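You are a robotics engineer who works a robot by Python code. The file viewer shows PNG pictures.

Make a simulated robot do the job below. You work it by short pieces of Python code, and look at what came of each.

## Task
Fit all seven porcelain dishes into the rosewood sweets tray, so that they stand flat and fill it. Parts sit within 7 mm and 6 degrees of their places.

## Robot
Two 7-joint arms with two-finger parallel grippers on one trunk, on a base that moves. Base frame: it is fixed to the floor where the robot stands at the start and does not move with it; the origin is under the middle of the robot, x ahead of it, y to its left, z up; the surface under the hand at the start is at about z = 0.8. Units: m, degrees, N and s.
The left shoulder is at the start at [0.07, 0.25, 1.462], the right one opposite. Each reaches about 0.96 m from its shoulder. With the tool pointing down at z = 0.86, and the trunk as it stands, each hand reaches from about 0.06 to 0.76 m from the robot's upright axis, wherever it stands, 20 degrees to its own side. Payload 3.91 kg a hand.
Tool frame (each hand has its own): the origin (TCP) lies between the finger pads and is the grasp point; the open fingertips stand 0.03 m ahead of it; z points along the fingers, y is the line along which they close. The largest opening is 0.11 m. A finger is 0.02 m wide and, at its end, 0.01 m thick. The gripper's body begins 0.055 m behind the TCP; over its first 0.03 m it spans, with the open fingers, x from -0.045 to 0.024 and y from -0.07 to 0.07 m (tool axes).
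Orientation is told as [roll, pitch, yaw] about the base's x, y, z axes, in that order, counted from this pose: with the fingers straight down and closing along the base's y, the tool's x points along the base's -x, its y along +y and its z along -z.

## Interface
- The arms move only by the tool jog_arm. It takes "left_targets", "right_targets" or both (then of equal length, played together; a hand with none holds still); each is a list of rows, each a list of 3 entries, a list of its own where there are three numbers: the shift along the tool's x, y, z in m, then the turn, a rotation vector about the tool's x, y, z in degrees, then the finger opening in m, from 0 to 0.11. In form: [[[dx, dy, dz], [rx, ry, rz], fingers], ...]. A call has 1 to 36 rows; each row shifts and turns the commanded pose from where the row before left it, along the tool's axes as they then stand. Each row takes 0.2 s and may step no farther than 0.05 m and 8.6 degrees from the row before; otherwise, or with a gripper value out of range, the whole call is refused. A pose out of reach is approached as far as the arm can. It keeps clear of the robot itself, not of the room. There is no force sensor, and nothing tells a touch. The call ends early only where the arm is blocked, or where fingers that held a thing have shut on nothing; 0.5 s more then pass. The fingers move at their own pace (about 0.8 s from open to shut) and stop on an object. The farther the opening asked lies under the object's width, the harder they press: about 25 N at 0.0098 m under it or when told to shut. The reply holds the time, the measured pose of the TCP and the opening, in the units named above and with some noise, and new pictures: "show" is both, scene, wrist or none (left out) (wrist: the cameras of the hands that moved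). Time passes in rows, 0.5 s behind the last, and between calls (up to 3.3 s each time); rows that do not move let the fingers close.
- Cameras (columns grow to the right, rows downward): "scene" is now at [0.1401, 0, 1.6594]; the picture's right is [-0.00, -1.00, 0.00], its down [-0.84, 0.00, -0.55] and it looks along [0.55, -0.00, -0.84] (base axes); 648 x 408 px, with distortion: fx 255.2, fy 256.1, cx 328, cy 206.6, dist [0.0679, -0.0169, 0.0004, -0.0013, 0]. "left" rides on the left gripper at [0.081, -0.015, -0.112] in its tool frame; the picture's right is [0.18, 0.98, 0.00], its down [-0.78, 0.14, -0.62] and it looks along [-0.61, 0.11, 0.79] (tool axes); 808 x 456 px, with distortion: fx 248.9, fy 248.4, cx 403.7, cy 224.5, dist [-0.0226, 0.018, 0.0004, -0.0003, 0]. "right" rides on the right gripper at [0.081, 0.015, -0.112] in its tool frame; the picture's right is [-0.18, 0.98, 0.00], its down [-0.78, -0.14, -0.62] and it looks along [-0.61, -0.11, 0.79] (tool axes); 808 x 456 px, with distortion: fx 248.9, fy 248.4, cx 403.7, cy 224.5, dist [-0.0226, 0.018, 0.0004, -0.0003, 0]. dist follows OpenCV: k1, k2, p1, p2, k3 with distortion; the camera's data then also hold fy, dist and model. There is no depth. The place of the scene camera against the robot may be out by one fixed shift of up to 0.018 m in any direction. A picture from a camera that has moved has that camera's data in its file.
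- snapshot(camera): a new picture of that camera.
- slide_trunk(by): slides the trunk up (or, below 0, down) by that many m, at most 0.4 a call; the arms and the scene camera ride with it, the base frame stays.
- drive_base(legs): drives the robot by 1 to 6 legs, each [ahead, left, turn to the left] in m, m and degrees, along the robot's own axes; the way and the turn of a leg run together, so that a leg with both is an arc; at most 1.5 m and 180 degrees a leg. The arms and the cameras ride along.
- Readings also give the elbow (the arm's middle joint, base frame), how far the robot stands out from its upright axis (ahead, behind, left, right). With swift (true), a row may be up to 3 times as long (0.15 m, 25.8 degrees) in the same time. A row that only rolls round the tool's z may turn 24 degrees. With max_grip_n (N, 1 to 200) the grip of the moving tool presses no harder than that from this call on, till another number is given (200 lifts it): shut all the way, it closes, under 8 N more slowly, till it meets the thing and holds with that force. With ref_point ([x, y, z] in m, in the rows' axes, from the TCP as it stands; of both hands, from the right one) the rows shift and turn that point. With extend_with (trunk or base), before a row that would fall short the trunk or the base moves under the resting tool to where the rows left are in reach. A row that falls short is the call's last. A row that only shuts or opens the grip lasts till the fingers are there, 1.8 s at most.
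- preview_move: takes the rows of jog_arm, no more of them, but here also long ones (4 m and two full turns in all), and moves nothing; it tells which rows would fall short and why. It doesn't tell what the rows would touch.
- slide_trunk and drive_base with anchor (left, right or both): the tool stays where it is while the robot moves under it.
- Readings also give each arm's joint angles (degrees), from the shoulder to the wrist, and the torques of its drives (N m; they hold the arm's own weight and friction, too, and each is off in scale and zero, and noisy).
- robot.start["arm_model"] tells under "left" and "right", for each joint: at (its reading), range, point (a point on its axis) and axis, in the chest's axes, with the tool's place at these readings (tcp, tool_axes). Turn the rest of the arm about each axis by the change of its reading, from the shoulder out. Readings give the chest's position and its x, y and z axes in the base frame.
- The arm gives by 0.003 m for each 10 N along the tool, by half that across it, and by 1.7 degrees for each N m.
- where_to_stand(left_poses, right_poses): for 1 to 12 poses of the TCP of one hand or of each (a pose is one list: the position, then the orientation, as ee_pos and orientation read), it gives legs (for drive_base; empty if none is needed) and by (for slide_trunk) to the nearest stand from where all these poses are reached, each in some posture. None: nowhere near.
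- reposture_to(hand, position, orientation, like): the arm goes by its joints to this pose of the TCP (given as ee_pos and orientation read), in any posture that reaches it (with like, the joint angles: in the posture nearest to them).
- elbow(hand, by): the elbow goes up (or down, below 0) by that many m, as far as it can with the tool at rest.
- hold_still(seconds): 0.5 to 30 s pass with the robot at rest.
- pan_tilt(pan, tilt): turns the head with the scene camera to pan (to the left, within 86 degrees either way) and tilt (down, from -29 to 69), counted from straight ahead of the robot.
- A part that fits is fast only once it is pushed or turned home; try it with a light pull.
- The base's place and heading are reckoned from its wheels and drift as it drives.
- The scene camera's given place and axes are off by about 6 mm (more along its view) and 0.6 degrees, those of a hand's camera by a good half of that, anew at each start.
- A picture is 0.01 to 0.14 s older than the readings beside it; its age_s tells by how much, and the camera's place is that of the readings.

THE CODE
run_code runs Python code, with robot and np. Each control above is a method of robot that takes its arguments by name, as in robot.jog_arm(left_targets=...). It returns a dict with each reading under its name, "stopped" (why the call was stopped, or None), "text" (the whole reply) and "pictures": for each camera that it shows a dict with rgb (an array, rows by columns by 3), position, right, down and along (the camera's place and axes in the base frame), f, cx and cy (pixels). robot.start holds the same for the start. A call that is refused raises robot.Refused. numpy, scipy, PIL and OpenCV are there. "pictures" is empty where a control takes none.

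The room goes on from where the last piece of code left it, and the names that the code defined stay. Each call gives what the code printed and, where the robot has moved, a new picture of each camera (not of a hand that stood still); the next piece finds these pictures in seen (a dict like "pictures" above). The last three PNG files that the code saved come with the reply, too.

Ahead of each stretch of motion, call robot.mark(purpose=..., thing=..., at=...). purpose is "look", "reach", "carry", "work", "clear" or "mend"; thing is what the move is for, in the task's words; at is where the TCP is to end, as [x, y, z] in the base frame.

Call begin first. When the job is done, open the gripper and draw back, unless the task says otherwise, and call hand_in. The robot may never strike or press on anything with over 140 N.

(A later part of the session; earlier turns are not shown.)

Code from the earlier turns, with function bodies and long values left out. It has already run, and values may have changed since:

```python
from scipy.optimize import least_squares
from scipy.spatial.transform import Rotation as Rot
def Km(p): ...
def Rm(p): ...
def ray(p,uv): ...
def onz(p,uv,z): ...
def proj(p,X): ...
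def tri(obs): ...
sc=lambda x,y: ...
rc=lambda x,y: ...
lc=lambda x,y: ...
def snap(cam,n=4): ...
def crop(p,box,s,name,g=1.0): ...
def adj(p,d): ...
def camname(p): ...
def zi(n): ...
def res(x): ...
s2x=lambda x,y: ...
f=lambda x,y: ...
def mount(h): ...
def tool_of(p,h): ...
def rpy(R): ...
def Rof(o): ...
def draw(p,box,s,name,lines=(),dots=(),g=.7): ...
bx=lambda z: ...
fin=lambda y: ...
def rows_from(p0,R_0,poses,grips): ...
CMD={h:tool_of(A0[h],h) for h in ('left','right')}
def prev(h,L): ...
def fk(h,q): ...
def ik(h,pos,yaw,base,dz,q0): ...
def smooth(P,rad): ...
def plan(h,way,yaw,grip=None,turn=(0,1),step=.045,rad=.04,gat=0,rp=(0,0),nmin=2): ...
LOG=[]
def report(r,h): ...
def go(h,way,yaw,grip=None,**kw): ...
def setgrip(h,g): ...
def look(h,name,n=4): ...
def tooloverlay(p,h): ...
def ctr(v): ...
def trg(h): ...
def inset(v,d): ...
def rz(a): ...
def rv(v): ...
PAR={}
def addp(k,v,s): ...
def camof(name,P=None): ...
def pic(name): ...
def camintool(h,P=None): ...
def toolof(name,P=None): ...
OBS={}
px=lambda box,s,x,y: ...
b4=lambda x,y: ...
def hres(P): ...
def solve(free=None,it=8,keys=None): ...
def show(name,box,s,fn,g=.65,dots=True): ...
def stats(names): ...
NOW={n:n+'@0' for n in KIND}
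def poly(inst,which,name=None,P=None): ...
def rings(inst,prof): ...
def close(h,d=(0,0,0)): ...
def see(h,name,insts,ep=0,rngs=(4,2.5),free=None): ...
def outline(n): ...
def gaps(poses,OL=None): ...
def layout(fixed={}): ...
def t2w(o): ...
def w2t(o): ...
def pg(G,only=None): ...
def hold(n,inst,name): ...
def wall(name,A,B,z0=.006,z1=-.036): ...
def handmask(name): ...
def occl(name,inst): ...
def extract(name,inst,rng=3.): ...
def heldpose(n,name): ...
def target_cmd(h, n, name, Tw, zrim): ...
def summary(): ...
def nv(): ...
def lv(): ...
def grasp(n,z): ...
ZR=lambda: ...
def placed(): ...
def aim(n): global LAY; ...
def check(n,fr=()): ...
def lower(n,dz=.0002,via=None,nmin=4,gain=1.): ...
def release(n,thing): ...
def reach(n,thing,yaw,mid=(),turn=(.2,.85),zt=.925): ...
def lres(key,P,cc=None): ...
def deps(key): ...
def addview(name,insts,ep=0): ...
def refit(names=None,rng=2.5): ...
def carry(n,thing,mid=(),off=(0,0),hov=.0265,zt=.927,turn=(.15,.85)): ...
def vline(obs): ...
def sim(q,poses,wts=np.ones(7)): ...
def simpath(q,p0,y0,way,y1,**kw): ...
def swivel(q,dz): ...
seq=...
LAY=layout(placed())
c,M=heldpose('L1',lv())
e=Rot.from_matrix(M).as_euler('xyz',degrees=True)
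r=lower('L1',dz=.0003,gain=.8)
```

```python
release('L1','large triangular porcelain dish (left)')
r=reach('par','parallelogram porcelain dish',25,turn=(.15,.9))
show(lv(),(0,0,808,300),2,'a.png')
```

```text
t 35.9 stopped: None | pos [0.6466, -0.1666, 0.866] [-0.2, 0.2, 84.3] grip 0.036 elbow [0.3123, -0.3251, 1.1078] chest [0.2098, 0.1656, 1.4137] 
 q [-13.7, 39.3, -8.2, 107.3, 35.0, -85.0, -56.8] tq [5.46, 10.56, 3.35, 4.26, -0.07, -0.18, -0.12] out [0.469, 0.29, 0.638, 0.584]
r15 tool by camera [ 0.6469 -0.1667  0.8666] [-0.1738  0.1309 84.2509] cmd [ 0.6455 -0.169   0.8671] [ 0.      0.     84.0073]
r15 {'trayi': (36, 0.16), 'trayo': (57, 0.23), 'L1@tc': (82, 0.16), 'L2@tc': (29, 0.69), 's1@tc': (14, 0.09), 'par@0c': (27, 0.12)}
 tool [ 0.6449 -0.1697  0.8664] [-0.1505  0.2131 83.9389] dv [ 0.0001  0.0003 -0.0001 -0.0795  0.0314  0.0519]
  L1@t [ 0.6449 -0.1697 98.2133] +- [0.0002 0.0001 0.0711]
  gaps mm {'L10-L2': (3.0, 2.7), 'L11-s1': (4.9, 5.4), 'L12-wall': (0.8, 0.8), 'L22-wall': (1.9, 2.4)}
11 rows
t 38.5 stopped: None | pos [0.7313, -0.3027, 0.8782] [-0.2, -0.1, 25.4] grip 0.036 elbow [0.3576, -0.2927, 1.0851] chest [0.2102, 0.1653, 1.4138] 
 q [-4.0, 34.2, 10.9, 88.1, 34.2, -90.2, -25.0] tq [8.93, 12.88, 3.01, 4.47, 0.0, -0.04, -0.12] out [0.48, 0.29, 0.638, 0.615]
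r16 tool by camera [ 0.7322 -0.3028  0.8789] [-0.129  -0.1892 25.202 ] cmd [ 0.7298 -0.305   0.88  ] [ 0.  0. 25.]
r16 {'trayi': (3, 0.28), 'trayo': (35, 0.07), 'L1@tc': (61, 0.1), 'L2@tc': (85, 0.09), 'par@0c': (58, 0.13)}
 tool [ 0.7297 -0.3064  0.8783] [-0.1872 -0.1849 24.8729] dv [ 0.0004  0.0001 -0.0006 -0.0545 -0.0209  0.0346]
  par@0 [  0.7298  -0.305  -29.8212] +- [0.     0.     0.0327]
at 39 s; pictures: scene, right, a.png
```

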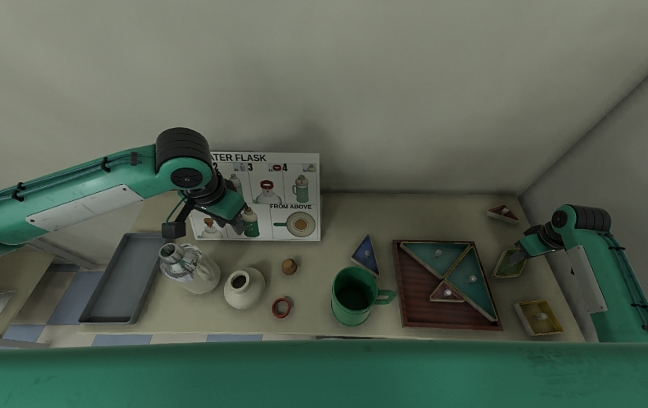

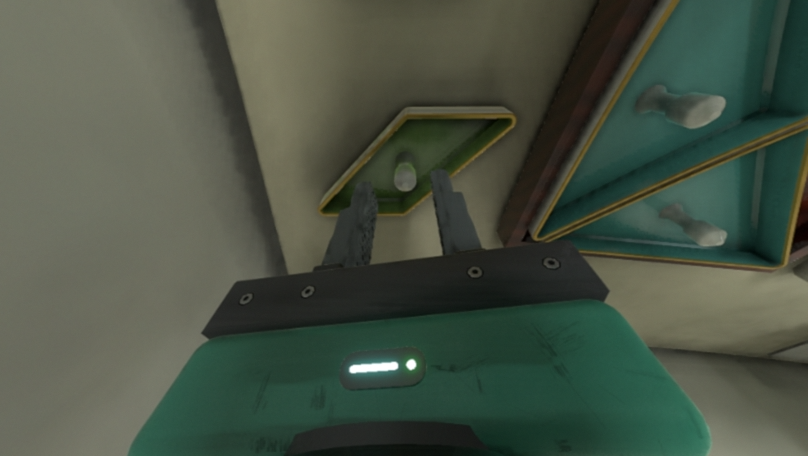

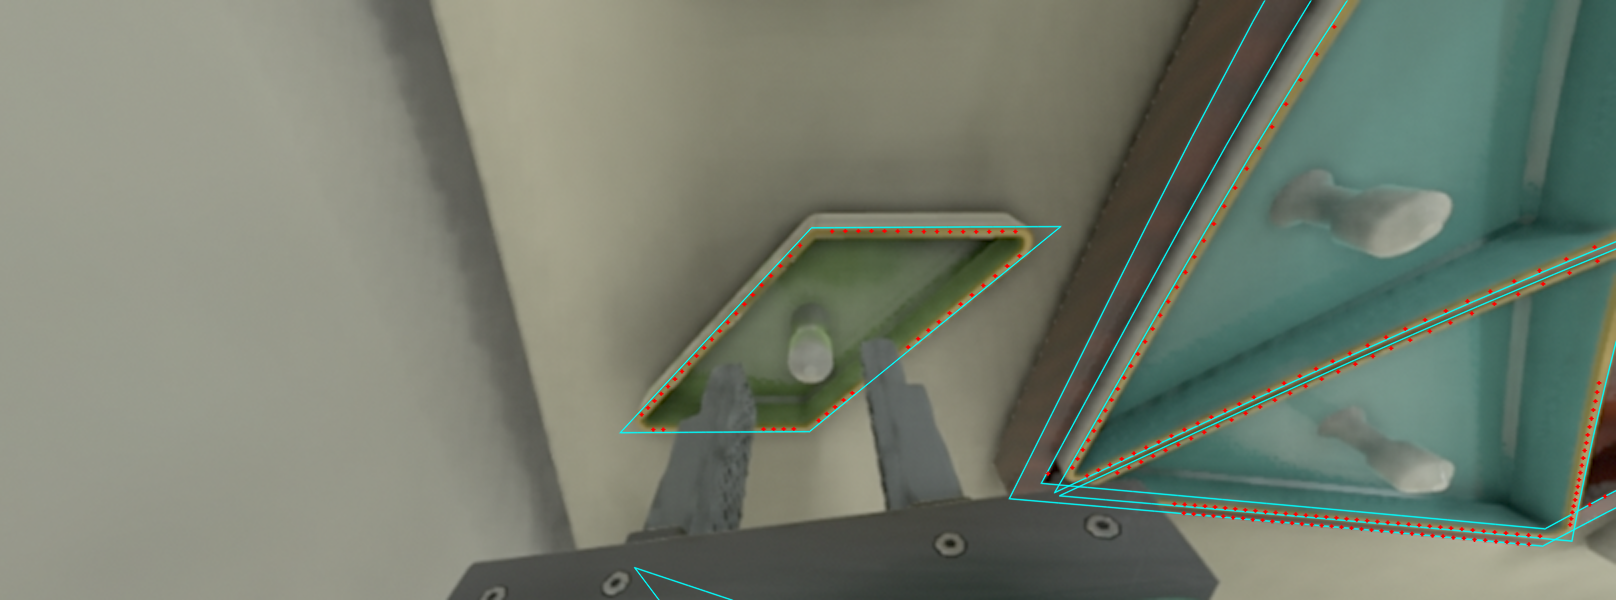

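```python
solve(it=3);summary()
grasp('par',.8548)
assert .011<LOG[-1]['right_grip_width']<.018
r=carry('par','parallelogram porcelain dish',off=(-.002,.001),hov=.018,zt=.93)
pg(gaps(LAY))
show(lv(),(100,0,708,300),2,'a.png')
```

```text
{'zr': 822.81, 'zt': 828.15, 'ti': 117.21, 'to': 127.76, 'tf': 14.91, 'dL': 2.81, 'dM': 2.64, 'dS': 2.57, 'dQ': 2.47, 'dP': 2.65, 'bL': -535.6, 'bM': -646.55, 'bS': -339.19, 'bQ': -225.5, 'bP': -184.98, 'bi': 261.95, 'bo': 175.86}
mleft [ 0.0009 -0.0018  0.0012 -0.4555  0.319  -0.0711]
mright [ 0.0003  0.0006  0.0013 -0.0495  0.1235 -0.0743]
ep1 [-0.0003 -0.0004 -0.3555]
tray [ 0.6332 -0.0917  8.203 ]
L1@t [ 0.6448 -0.17   98.2437]
L2@t [  0.7101  -0.0807 188.2937]
blue@0 [  0.677    0.1318 108.1391]
s1@t [ 0.5929 -0.0972  7.8356]
s2@0 [  0.9102  -0.3131 -15.5689]
sq@0 [ 0.5801 -0.3385 16.078 ]
par@0 [  0.7298  -0.3052 -29.83  ]
t 39.9 stopped: None | pos [0.7321, -0.303, 0.8563] [0.0, 0.1, 25.3] grip 0.0139 elbow [0.363, -0.2866, 1.0787] chest [0.2103, 0.1654, 1.4138] 
 q [-3.3, 33.4, 9.6, 84.7, 33.5, -87.3, -26.0] tq [9.39, 13.27, 3.21, 4.97, -0.07, 0.05, -0.16] out [0.481, 0.29, 0.638, 0.615]
r17 tool by camera [ 0.7327 -0.3025  0.8549] [-0.0192  0.0205 25.2693] cmd [ 0.7299 -0.3042  0.8557] [ 0.  0. 25.]
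r17 {'trayo': (3, 0.22), 'L1@tc': (47, 0.11), 'L2@tc': (55, 0.19), 'par@1c': (56, 0.15)}
 tool [ 0.7304 -0.3064  0.8552] [-0.0565 -0.0138 24.8316] dv [ 0.0004 -0.      0.0003 -0.0191 -0.0469 -0.0822]
  par@1 [  0.7304  -0.3066 -29.9516] +- [0.0004 0.0003 0.1128]
held [ -0.0001  -0.0002 -54.7832  -0.0324   0.0565   0.0138]
11 rows
t 42.6 stopped: None | pos [0.5481, -0.1323, 0.888] [-0.1, -0.2, -26.4] grip 0.0139 elbow [0.1762, -0.1402, 1.0438] chest [0.21, 0.1672, 1.412] 
 q [-25.7, 5.7, 13.9, 122.3, 10.9, -97.9, 28.1] tq [-2.62, 1.93, -0.04, 5.99, 0.15, 0.0, -0.18] out [0.469, 0.29, 0.639, 0.413]
r18 tool by camera [ 0.5481 -0.1311  0.8868] [  0.0095  -0.2052 -26.4448] cmd [ 0.5486 -0.1343  0.8882] [  0.       0.     -26.7816]
r18 {'trayi': (52, 0.17), 'trayo': (46, 0.13), 'L1@tc': (16, 0.23), 'L2@tc': (49, 0.05), 's1@tc': (23, 0.2), 'sq@0o': (19, 0.19), 'par@hc': (56, 0.11)}
 tool [ 0.5468 -0.1345  0.8878] [ -0.0731  -0.2546 -26.7533] dv [ 0.0005 -0.0007  0.0009 -0.096  -0.0074  0.0466]
  par@h [ -0.      -0.0001 -54.7773  -0.0325   0.1157   0.0423] +- [0.0001 0.0002 0.1624 0.0002 0.257  0.4101]
 off its place: mm [-3.5116  0.9626] deg 0.03410621209769715 tilt [ 0.1979 -0.0876] above floor mm 17.5831897066232
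  gaps mm {'L11-par': (6.0, 5.8), 's12-par': (5.5, 4.5), 'par0-wall': (-2.4, -1.9)}
  gaps mm {'L10-L2': (3.4, 3.3), 'L11-s1': (5.1, 5.5), 'L11-par': (2.9, 2.6), 'L12-wall': (0.6, 0.7), 'L20-sq': (2.2, 2.2), 'L20-s2': (2.4, 2.5), 'L22-wall': (2.0, 2.3), 's11-sq': (2.8, 2.3), 's12-par': (2.0, 1.0), 'blue2-sq': (2.1, 2.2), 'blue2-par': (2.8, 2.7), 'blue0-wall': (2.1, 2.3), 'blue1-wall': (2.1, 2.3), 'sq1-s2': (2.5, 2.5), 's22-wall': (2.3, 2.3), 'par0-wall': (1.2, 1.6)}
at 43 s; pictures: scene, right, a.png
```

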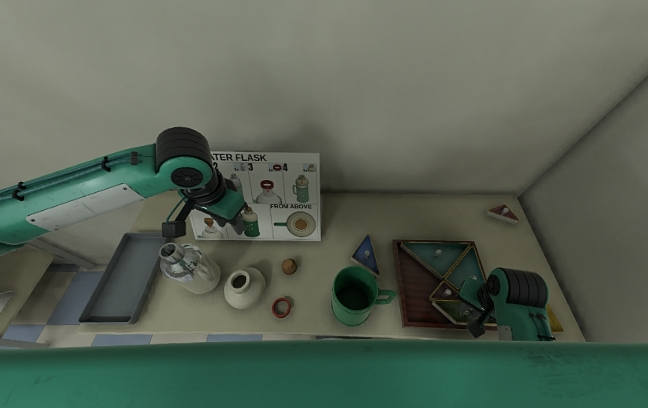

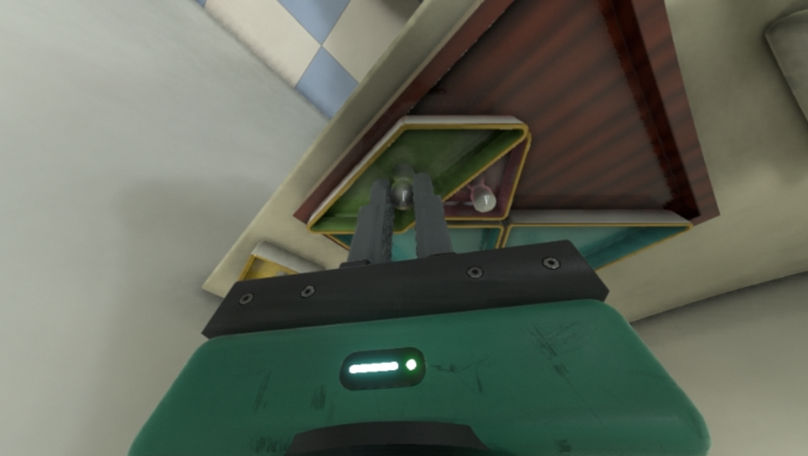

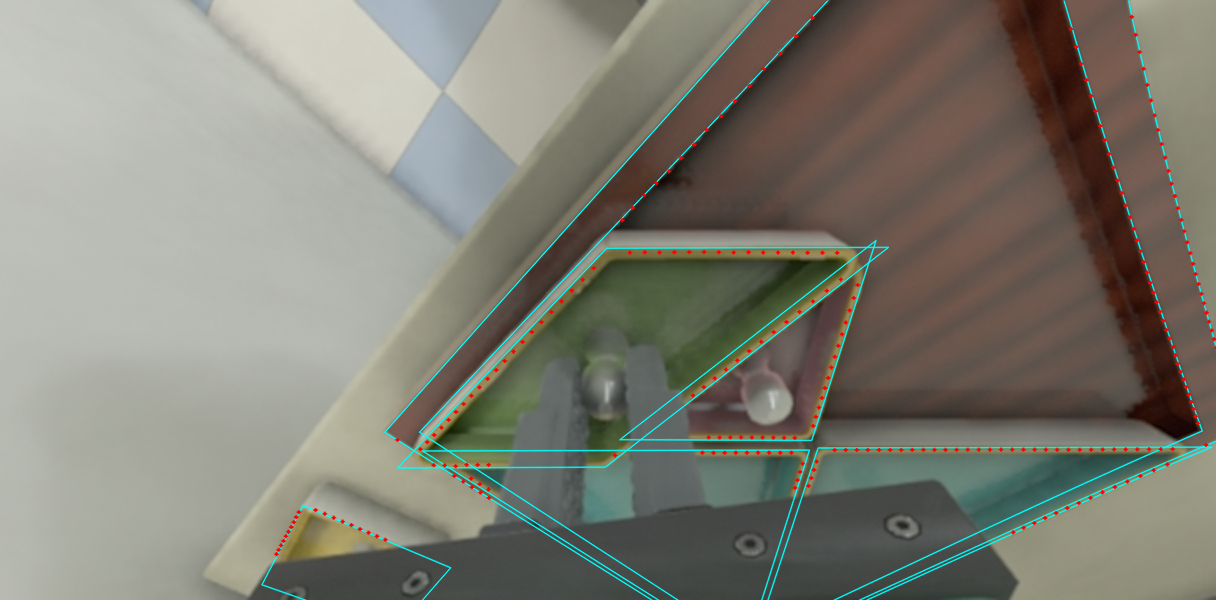

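```python
LAY['par']=LAY['par']+[.0003,-.0004,0]
r=lower('par',dz=.0152,nmin=2)
check('par')
```

```text
dish now [ 0.5469 -0.1347  0.8553] [  0.1979  -0.0876 -81.5307] shift mm [ 4.0855 -0.8375 -2.3831] turn [ 0.0575  0.2087 -0.0343]
2 rows
t 43.9 stopped: None | pos [0.5529, -0.1326, 0.8852] [0.0, -0.2, -26.4] grip 0.0139 elbow [0.1799, -0.1406, 1.0423] chest [0.2099, 0.1672, 1.4119] 
 q [-24.9, 5.9, 13.9, 121.4, 11.0, -97.8, 27.9] tq [-2.29, 3.04, -0.33, 5.97, 0.06, -0.03, -0.17] out [0.469, 0.29, 0.639, 0.415]
r19 tool by camera [ 0.5552 -0.1334  0.8847] [ -0.087   -0.2369 -26.3331] cmd [ 0.5527 -0.1351  0.8858] [  0.       0.     -26.8159]
r19 {'trayi': (72, 0.2), 'trayo': (45, 0.14), 'L1@tc': (16, 0.09), 'L2@tc': (50, 0.05), 's1@tc': (22, 0.15), 'sq@0o': (23, 0.14), 'par@hc': (56, 0.1)}
 tool [ 0.5516 -0.1357  0.885 ] [ -0.0408  -0.2262 -26.729 ] dv [-0.0018  0.0002  0.0004  0.0462 -0.0109 -0.0403]
  par@h [ -0.      -0.0001 -54.7704  -0.0325   0.1462   0.0347] +- [0.0001 0.0001 0.1334 0.0002 0.2295 0.3753]
 off its place: mm [ 0.7468 -0.5779] deg 0.06558719409179048 tilt [ 0.2173 -0.0243] above floor mm 14.783262674659458
  gaps mm {'L11-par': (1.4, 1.1), 's12-par': (1.0, -0.0), 'par0-wall': (2.2, 2.7)}
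at 44 s; pictures: scene, right
```

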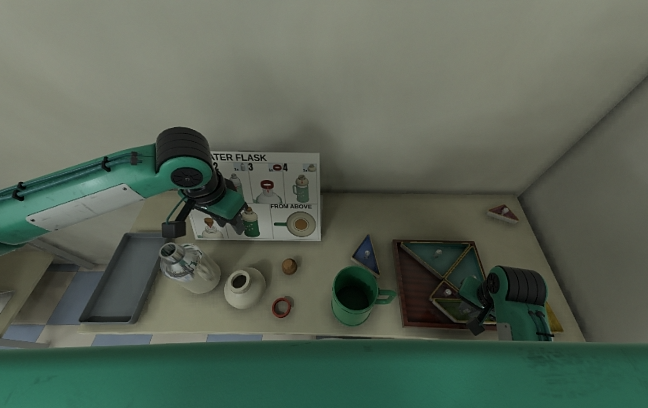

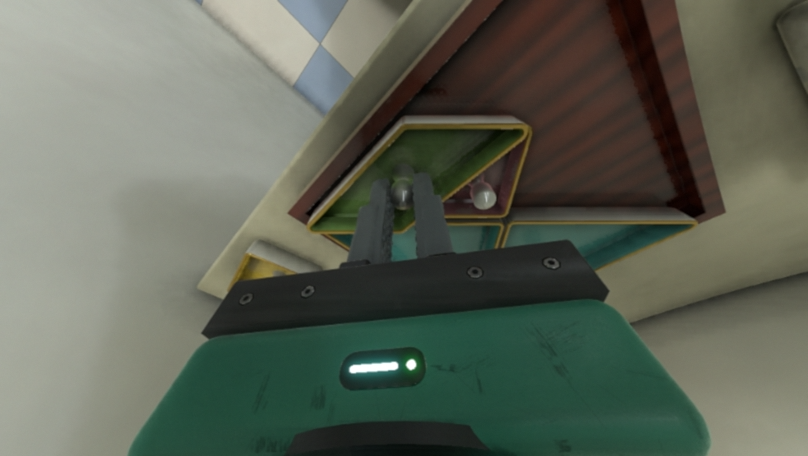

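```python
r=lower('par',dz=.0002,gain=.6)
check('par')
show(lv(),(250,70,600,280),4,'a.png',dots=False)
```

```text
dish now [ 0.5517 -0.1359  0.8525] [  0.2173  -0.0243 -81.4992] shift mm [ -0.6973   0.4699 -14.5834] turn [-0.0079  0.2185 -0.0656]
4 rows
t 45.0 stopped: None | pos [0.5526, -0.1332, 0.8703] [-0.1, -0.2, -26.4] grip 0.0139 elbow [0.1783, -0.1357, 1.046] chest [0.2098, 0.1672, 1.412] 
 q [-25.1, 5.6, 13.5, 119.3, 10.6, -95.5, 27.8] tq [-2.18, 1.61, -0.66, 5.58, 0.04, -0.09, -0.13] out [0.469, 0.29, 0.639, 0.414]
r20 tool by camera [ 0.5532 -0.1323  0.8703] [ -0.1489  -0.2103 -26.4371] cmd [ 0.5522 -0.1349  0.8712] [  0.       0.     -26.8817]
r20 {'trayi': (68, 0.33), 'trayo': (42, 0.11), 'L1@tc': (23, 0.3), 'L2@tc': (46, 0.15), 's1@tc': (23, 0.13), 'sq@0o': (16, 0.23), 'par@hc': (42, 0.08)}
 tool [ 0.5512 -0.1348  0.8705] [ -0.0884  -0.2482 -26.725 ] dv [-0.0004 -0.0001  0.0001  0.0373 -0.0609  0.0678]
  par@h [ -0.      -0.0001 -54.7868  -0.0326   0.1819   0.0576] +- [0.0001 0.0001 0.1181 0.0002 0.2129 0.358 ]
 off its place: mm [0.4964 0.3723] deg 0.05304783133215096 tilt [ 0.2096 -0.0335] above floor mm 0.16752701892386312
  gaps mm {'L11-par': (2.3, 2.0), 's12-par': (1.3, 0.2), 'par0-wall': (1.9, 2.4)}
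at 45 s; pictures: scene, right, a.png
```

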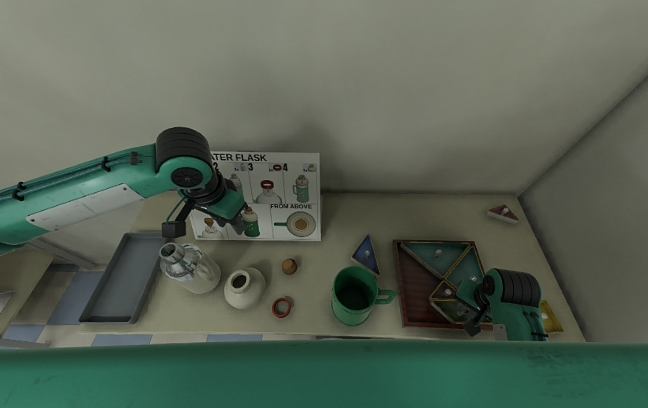

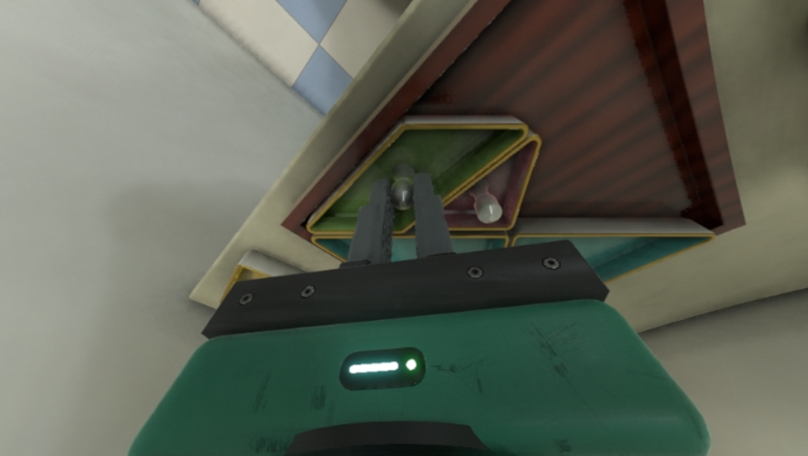

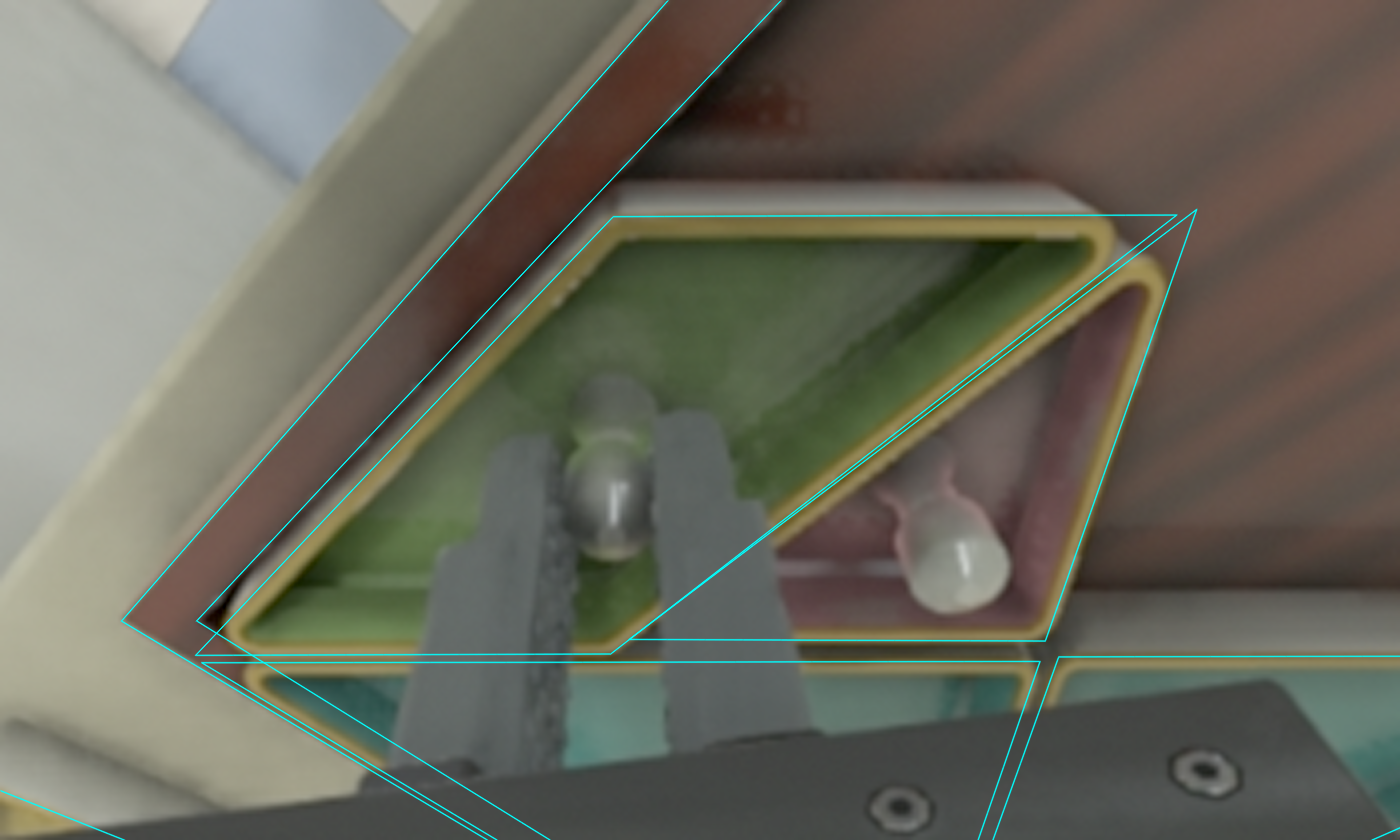

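```python
q=LOG[-1]['right_joint angles'];p,y=CMD['right'][0],-27
for p1,y1 in [([.58,-.3385,.853],-22),([.625,-.034,.868],15),([.91,-.313,.853],20),([.677,.013,.868],-46),([.677,.132,.853],50),([.545,-.026,.868],85)]:
    q=simpath(q,p,y,[[p[0],p[1],.925],[p1[0],p1[1],.925],p1],y1,turn=(.08,.8));p,y=p1,y1
release('par','parallelogram porcelain dish')
r=reach('sq','square porcelain dish',-22)
show(lv(),(0,0,808,300),2,'a.png')
```

```text
[-23.  20.  31. 101.  28. -90.   7.] [ 0.219 -0.237  1.062] min wall dist 0.249
[-11.  15.  -9. 112.  13. -98.   9.] [ 0.28  -0.178  1.029] min wall dist 0.242
[ 33.  31.  -3.  41.  28. -79. -31.] [ 0.554 -0.234  1.134] min wall dist 0.198
[  -4.   -1.   -2.  104.   -1. -101.   57.] [ 0.312 -0.06   1.012] min wall dist 0.201
[  9.  13. -35.  95.  16. -96.  -4.] [ 0.411 -0.131  1.028] min wall dist 0.335
[-10.  41. -36. 120.  25. -86. -30.] [ 0.324 -0.325  1.104] min wall dist 0.15
t 45.6 stopped: None | pos [0.5523, -0.1333, 0.8702] [-0.1, -0.2, -26.4] grip 0.0361 elbow [0.1783, -0.1357, 1.046] chest [0.2098, 0.1673, 1.412] 
 q [-25.1, 5.6, 13.5, 119.3, 10.5, -95.5, 27.8] tq [-2.73, 2.94, -0.38, 5.69, 0.08, -0.17, -0.19] out [0.469, 0.29, 0.639, 0.414]
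r21 tool by camera [ 0.553  -0.1323  0.8702] [ -0.1891  -0.1903 -26.4468] cmd [ 0.5522 -0.1349  0.8712] [  0.       0.     -26.8817]
r21 {'trayi': (69, 0.24), 'trayo': (42, 0.1), 'L1@tc': (14, 0.21), 'L2@tc': (44, 0.05), 's1@tc': (24, 0.23), 'sq@0o': (16, 0.21), 'par@tc': (47, 0.11)}
 tool [ 0.551  -0.1349  0.8704] [ -0.137   -0.2264 -26.7337] dv [-0.0004 -0.      0.0002  0.0306 -0.0555  0.0688]
  par@t [  0.5513  -0.1349 -81.6116] +- [0.0001 0.0003 0.1487]
  gaps mm {'L10-L2': (3.4, 3.3), 'L11-s1': (5.1, 5.5), 'L11-par': (2.3, 2.1), 'L12-wall': (0.6, 0.7), 'L22-wall': (2.0, 2.3), 's12-par': (1.1, 0.2), 'par0-wall': (2.1, 2.4)}
9 rows
t 47.9 stopped: None | pos [0.5814, -0.3359, 0.8812] [-0.2, -0.1, -21.9] grip 0.0361 elbow [0.2192, -0.2428, 1.0653] chest [0.2086, 0.1663, 1.4111] 
 q [-23.1, 21.0, 32.4, 104.3, 29.1, -93.4, 8.8] tq [-2.07, 9.79, 2.19, 5.3, -0.08, -0.09, -0.07] out [0.469, 0.29, 0.638, 0.621]
r22 tool by camera [ 0.583  -0.337   0.8801] [ -0.3537  -0.0849 -21.7862] cmd [ 0.5801 -0.3385  0.88  ] [  0.   0. -22.]
r22 {'trayo': (4, 0.28), 'L1@tc': (64, 0.13), 'L2@tc': (33, 0.28), 'sq@0o': (50, 0.27)}
 tool [ 0.5793 -0.3391  0.8802] [ -0.2621  -0.1624 -22.2581] dv [-0.0008  0.0007 -0.      0.0561 -0.1061 -0.1161]
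  sq@0 [ 0.5801 -0.3386 16.0861] +- [0.     0.0001 0.093 ]
at 48 s; pictures: scene, right, a.png
```

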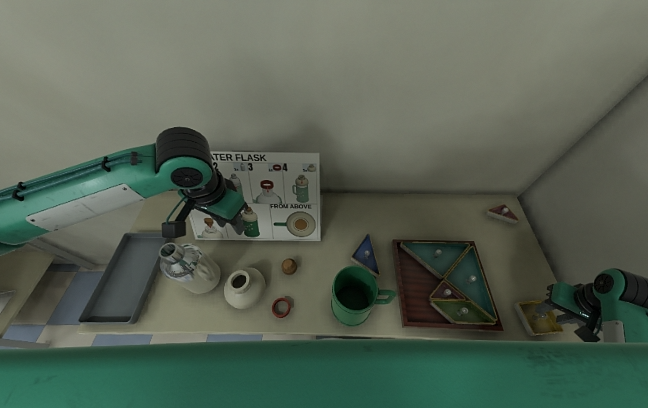

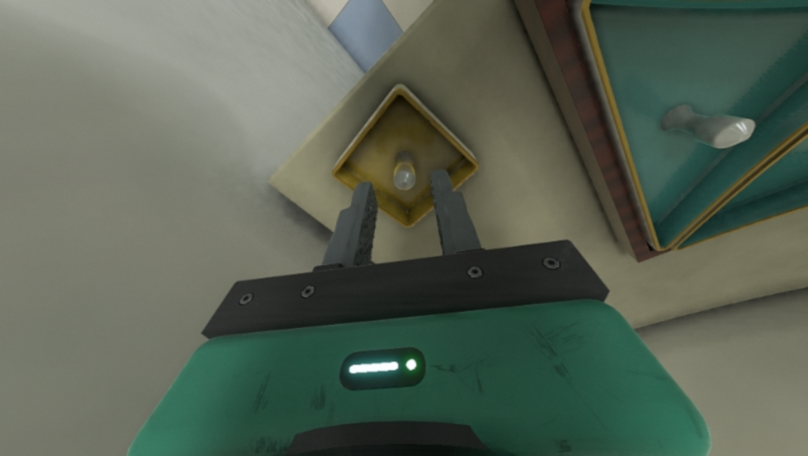

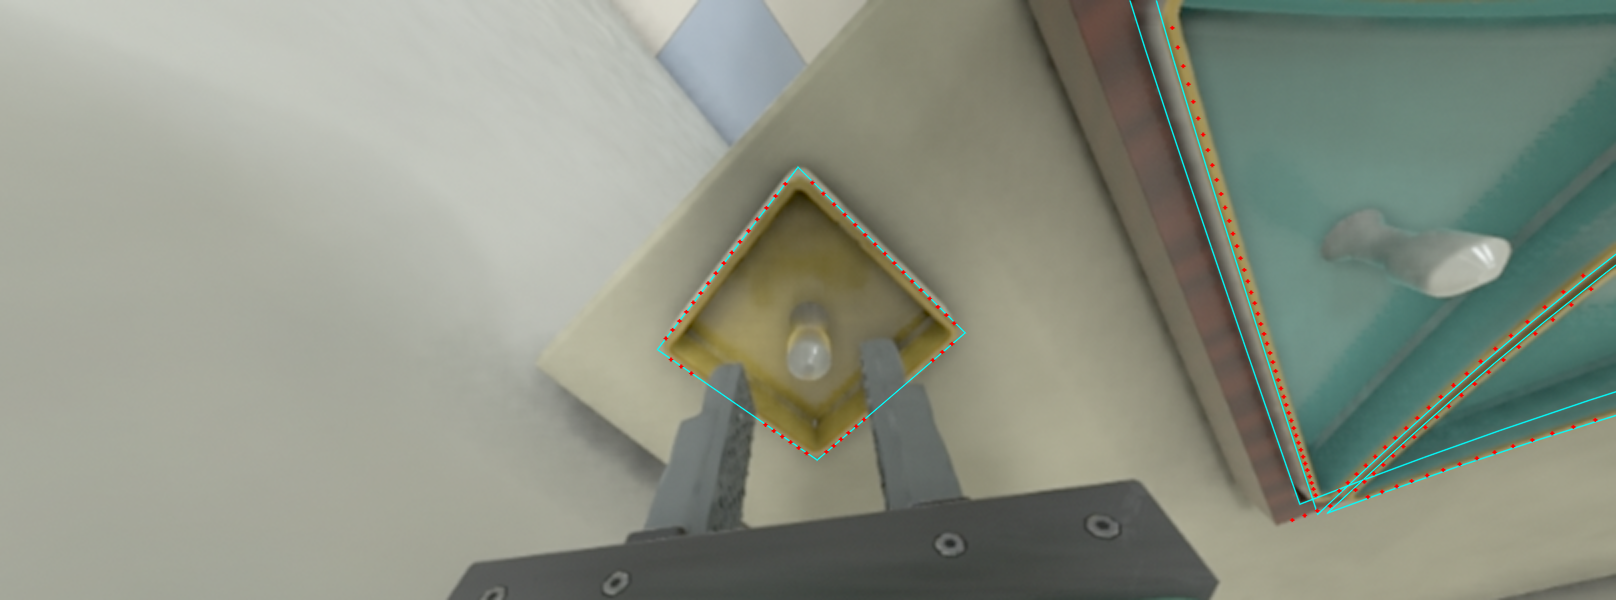

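```python
solve(it=3);summary()
grasp('sq',.8542)
assert .011<LOG[-1]['right_grip_width']<.018
addp('s1@t2',PAR['s1@t'],[.001,.001,1]);NOW['s1']='s1@t2'
r=carry('sq','square porcelain dish',off=(0,.0015),hov=.018,zt=.93)
solve(free=['v'+lv(),'s1@t2','par@t','sq@h'],it=3);LAY=layout(placed());print(PAR['s1@t2'],PAR['par@t'])
pg(gaps(LAY))
show(lv(),(0,0,808,300),2,'a.png')
```

```text
{'zr': 822.79, 'zt': 828.13, 'ti': 117.18, 'to': 127.79, 'tf': 14.91, 'dL': 2.83, 'dM': 2.64, 'dS': 2.57, 'dQ': 2.68, 'dP': 2.65, 'bL': -530.08, 'bM': -642.91, 'bS': -331.61, 'bQ': -394.87, 'bP': -191.56, 'bi': 231.91, 'bo': 190.35}
mleft [ 0.0009 -0.0018  0.0012 -0.4606  0.3176 -0.077 ]
mright [ 0.0003  0.0006  0.0012 -0.0623  0.1291 -0.0744]
ep1 [-0.0004 -0.0003 -0.3612]
tray [ 0.6332 -0.0917  8.2091]
L1@t [ 0.6449 -0.17   98.1765]
L2@t [  0.71    -0.0806 188.314 ]
blue@0 [  0.677    0.1318 108.1378]
s1@t [ 0.5929 -0.0972  7.92  ]
s2@0 [  0.9102  -0.313  -15.5514]
sq@0 [ 0.58   -0.3387 16.0939]
par@t [  0.5513  -0.1349 -81.6007]
t 49.4 stopped: None | pos [0.5826, -0.3345, 0.8528] [0.0, -0.4, -21.9] grip 0.0142 elbow [0.2228, -0.2372, 1.0635] chest [0.2087, 0.1664, 1.411] 
 q [-22.5, 20.2, 31.1, 100.6, 28.0, -89.4, 7.9] tq [-0.75, 10.05, 2.07, 4.89, -0.08, -0.32, -0.06] out [0.469, 0.29, 0.638, 0.62]
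r23 tool by camera [ 0.5828 -0.3341  0.8537] [  0.0414  -0.3404 -21.8975] cmd [ 0.5805 -0.3383  0.8541] [  0.   0. -22.]
r23 {'trayi': (23, 0.32), 'L1@tc': (5, 1.65), 'L2@tc': (10, 0.07), 'sq@1o': (44, 0.11)}
 tool [ 0.5792 -0.3354  0.853 ] [  0.0568  -0.2963 -22.256 ] dv [-0.0004  0.0014 -0.0006  0.0307  0.0352  0.0028]
  sq@1 [ 0.5792 -0.3355 16.1282] +- [0.0006 0.0003 0.1857]
held [-0.0002 -0.0001 38.3842 -0.0302 -0.0568  0.2963]
13 rows
t 52.5 stopped: None | pos [0.6233, -0.0297, 0.8837] [-0.1, 0.0, 15.2] grip 0.0142 elbow [0.286, -0.1757, 1.0289] chest [0.2101, 0.1673, 1.4122] 
 q [-11.2, 15.0, -8.5, 114.1, 12.9, -99.9, 9.0] tq [6.04, 3.14, 0.39, 6.23, 0.12, -0.21, -0.11] out [0.469, 0.29, 0.639, 0.418]
r24 tool by camera [ 0.624  -0.0305  0.884 ] [-0.2263 -0.0372 15.3525] cmd [ 0.6245 -0.0333  0.8859] [ 0.      0.     14.8977]
r24 {'trayi': (28, 0.15), 'trayo': (35, 0.07), 'L1@tc': (100, 0.08), 'L2@tc': (26, 0.3), 'blue@0c': (42, 0.26), 's1@t2c': (48, 0.43), 's2@0c': (17, 0.06), 'sq@ho': (44, 0.14), 'par@tc': (41, 0.22)}
 tool [ 0.6227 -0.033   0.8836] [-0.1812 -0.1253 14.8438] dv [-0.0002  0.0006 -0.0005  0.0667 -0.0731 -0.1475]
  sq@h [-0.0001 -0.0002 38.4934 -0.0302  0.085   0.2951] +- [0.0001 0.0001 0.199  0.0002 0.23   0.3809]
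 off its place: mm [-1.6086  1.8514] deg 0.054760134217076484 tilt [0.0304 0.1928] above floor mm 15.731641592863777
  gaps mm {'L20-sq': (4.7, 4.7), 's11-sq': (3.0, 2.5)}
[ 0.5935 -0.0973  8.4269] [  0.5513  -0.135  -81.5955]
  gaps mm {'L10-L2': (3.7, 3.3), 'L11-s1': (5.0, 4.7), 'L11-par': (2.3, 2.0), 'L12-wall': (0.7, 0.6), 'L20-sq': (2.3, 2.2), 'L20-s2': (2.5, 2.6), 'L22-wall': (1.9, 2.3), 's12-par': (1.1, 1.2), 's11-sq': (2.5, 2.6), 'par3-blue': (3.1, 3.1), 'par0-wall': (2.0, 2.4), 'blue2-sq': (2.3, 2.3), 'blue0-wall': (2.2, 2.5), 'blue1-wall': (2.2, 2.5), 'sq1-s2': (2.5, 2.6), 's22-wall': (2.3, 2.4)}
at 52 s; pictures: scene, right, a.png
```

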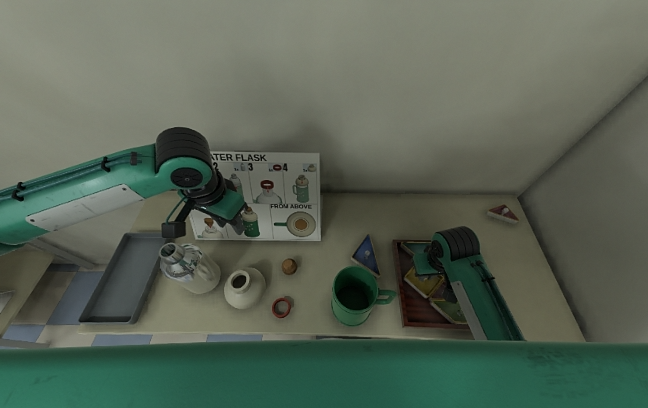

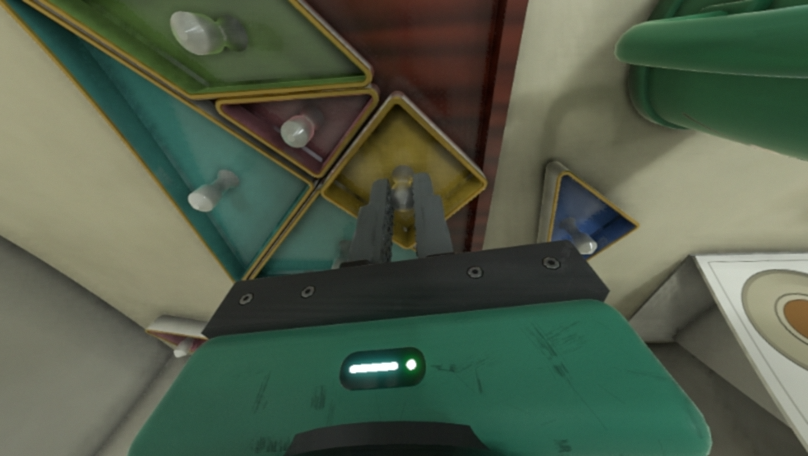

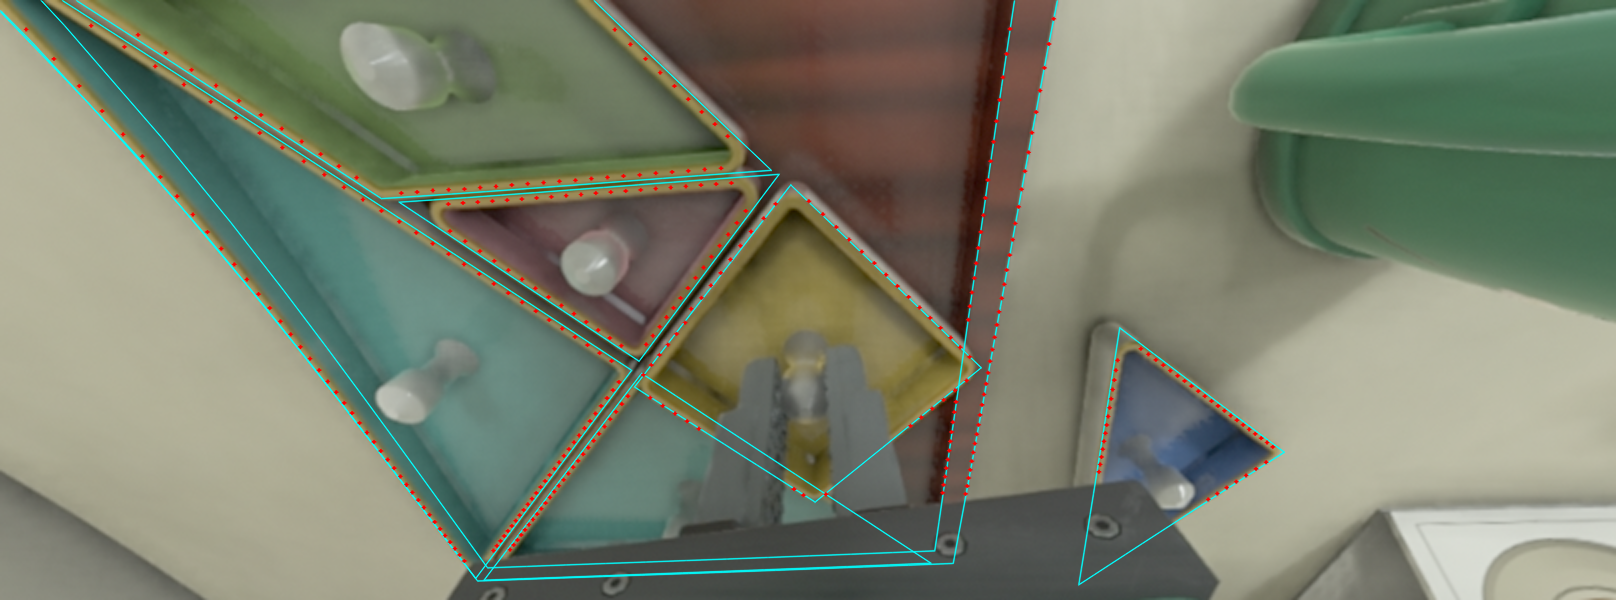

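```python
for k in [k for k in OBS if k[0]=='r23']: OBS.pop(k)
LAY['sq']=LAY['sq']+[-.0003,-.001,0]
r=lower('sq',dz=.0003,gain=.85,via=(0,0,.013))
check('sq')
show(lv(),(200,30,600,280),4,'a.png',dots=False)
```

```text
dish now [ 0.6229 -0.0333  0.8535] [ 0.041   0.1881 53.337 ] shift mm [  1.5849  -2.6165 -15.4697] turn [ 0.1265 -0.1452  0.0422]
4 rows
t 53.5 stopped: None | pos [0.6245, -0.0323, 0.869] [-0.1, 0.0, 15.2] grip 0.0142 elbow [0.2843, -0.1798, 1.0262] chest [0.2102, 0.1673, 1.4122] 
 q [-11.5, 15.1, -8.5, 111.9, 12.8, -97.6, 8.5] tq [6.62, 2.7, 0.52, 5.86, 0.08, -0.05, -0.13] out [0.469, 0.29, 0.639, 0.419]
r25 tool by camera [ 0.6262 -0.0326  0.8688] [-0.1248  0.0046 15.2841] cmd [ 0.6259 -0.0355  0.8704] [ 0.      0.     14.9398]
r25 {'trayi': (31, 0.11), 'trayo': (31, 0.12), 'L1@tc': (90, 0.08), 'L2@tc': (22, 0.31), 'blue@0c': (39, 0.18), 's1@t2c': (39, 0.2), 's2@0c': (16, 0.08), 'sq@ho': (44, 0.5), 'par@tc': (40, 0.17)}
 tool [ 0.624  -0.0364  0.8687] [-0.1668 -0.0582 14.803 ] dv [-0.001  -0.0005 -0.0002 -0.024  -0.0717 -0.1198]
  sq@h [ 0.0003 -0.     38.3194 -0.0305 -0.0543  0.6082] +- [0.0001 0.0001 0.1569 0.0002 0.204  0.344 ]
 off its place: mm [-0.2141 -0.4729] deg -0.256899461002547 tilt [0.1675 0.5687] above floor mm 0.45395642151324633
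  gaps mm {'L20-sq': (1.5, 1.7), 's11-sq': (0.9, 1.3)}
at 54 s; pictures: scene, right, a.png
```

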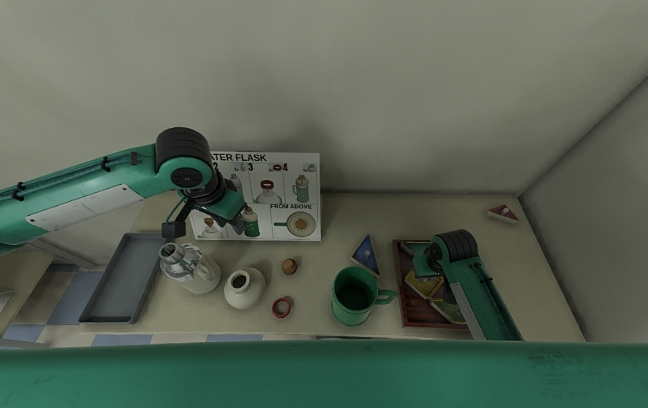

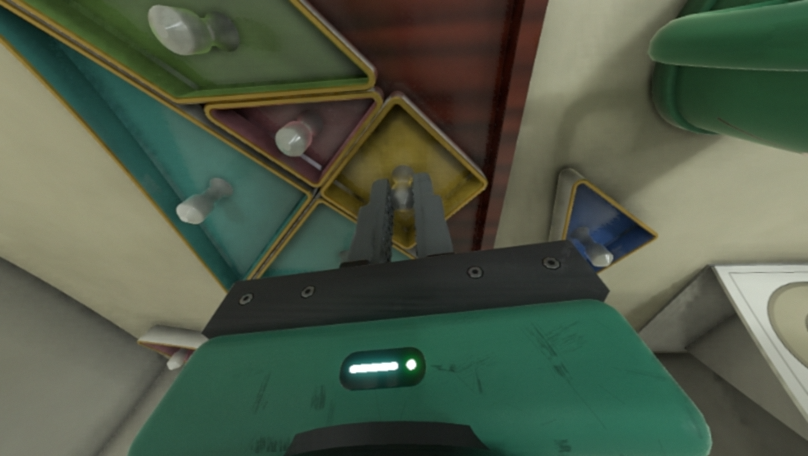

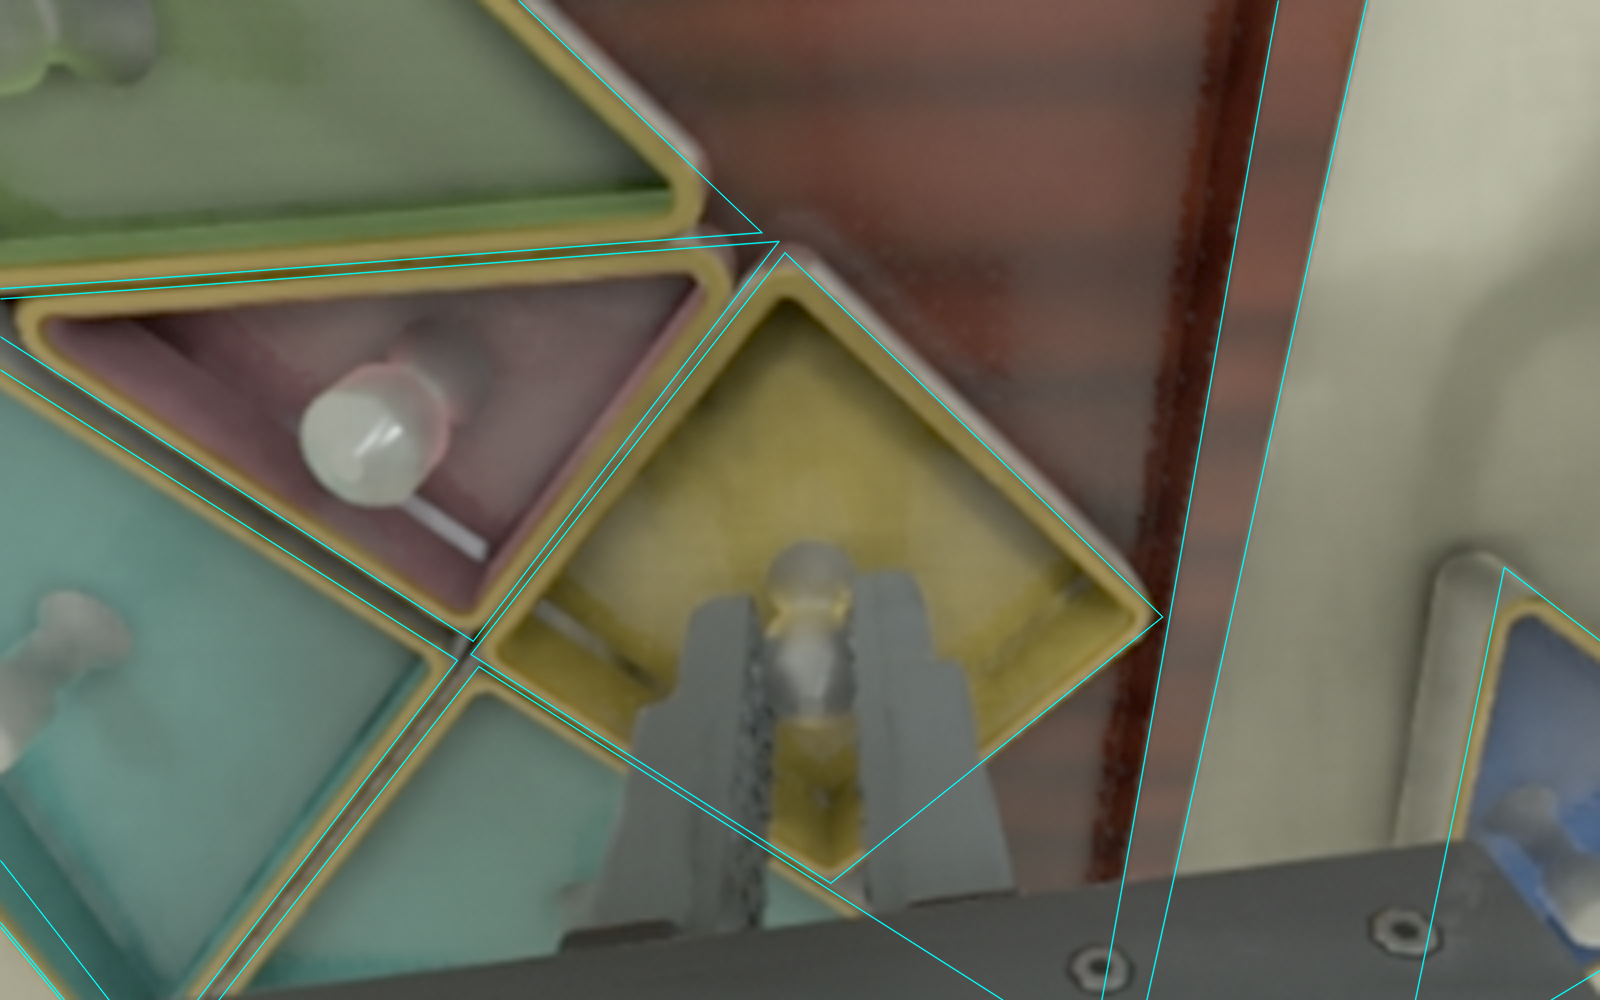

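```python
release('sq','square porcelain dish')
r=reach('s2','small triangular porcelain dish (right)',18)
show(lv(),(0,0,808,300),2,'a.png')
```

```text
t 54.1 stopped: None | pos [0.6244, -0.032, 0.8695] [-0.1, 0.1, 15.2] grip 0.0363 elbow [0.2847, -0.1793, 1.0275] chest [0.2101, 0.1674, 1.4123] 
 q [-11.4, 15.1, -8.6, 111.9, 12.8, -97.7, 8.5] tq [5.64, 2.02, 0.15, 5.47, 0.04, -0.16, -0.14] out [0.469, 0.29, 0.639, 0.419]
r26 tool by camera [ 0.6261 -0.0323  0.8693] [-0.1513  0.0483 15.2842] cmd [ 0.6259 -0.0355  0.8704] [ 0.      0.     14.9398]
r26 {'trayi': (29, 0.12), 'trayo': (31, 0.12), 'L1@tc': (90, 0.08), 'L2@tc': (27, 0.3), 'blue@0c': (39, 0.22), 's1@t2c': (48, 0.26), 's2@0c': (17, 0.08), 'sq@to': (45, 0.29), 'par@tc': (40, 0.2)}
 tool [ 0.624  -0.036   0.8692] [-0.1958 -0.0218 14.8007] dv [-0.001  -0.0005 -0.0002 -0.0245 -0.0793 -0.1223]
  sq@t [ 0.6247 -0.0361 53.0343] +- [0.0001 0.0001 0.1994]
  gaps mm {'L10-L2': (3.7, 3.3), 'L11-s1': (5.0, 4.7), 'L11-par': (2.3, 2.0), 'L12-wall': (0.7, 0.6), 'L20-sq': (1.3, 1.7), 'L22-wall': (1.9, 2.3), 's11-sq': (1.3, 1.8), 's12-par': (1.1, 1.2), 'par0-wall': (2.0, 2.4)}
13 rows
t 57.8 stopped: None | pos [0.9111, -0.3069, 0.8836] [-0.3, -0.2, 18.1] grip 0.0363 elbow [0.5459, -0.2407, 1.131] chest [0.2114, 0.1652, 1.4122] 
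 q [30.7, 31.7, -1.2, 49.4, 27.7, -84.0, -27.2] tq [24.64, 11.41, 1.3, 4.4, -0.02, -0.05, -0.15] out [0.657, 0.29, 0.638, 0.65]
r27 tool by camera [ 0.9123 -0.3076  0.883 ] [-0.1243 -0.1985 18.2885] cmd [ 0.9102 -0.313   0.88  ] [ 0.  0. 18.]
r27 {'s2@0c': (39, 0.06)}
 tool [ 0.9095 -0.3118  0.8827] [-0.1125 -0.1999 17.9436] dv [ 0.0002  0.0006 -0.0003  0.0116  0.0024  0.0164]
  s2@0 [  0.9102  -0.3131 -15.5898] +- [0.0001 0.0001 0.1148]
at 58 s; pictures: scene, right, a.png
```

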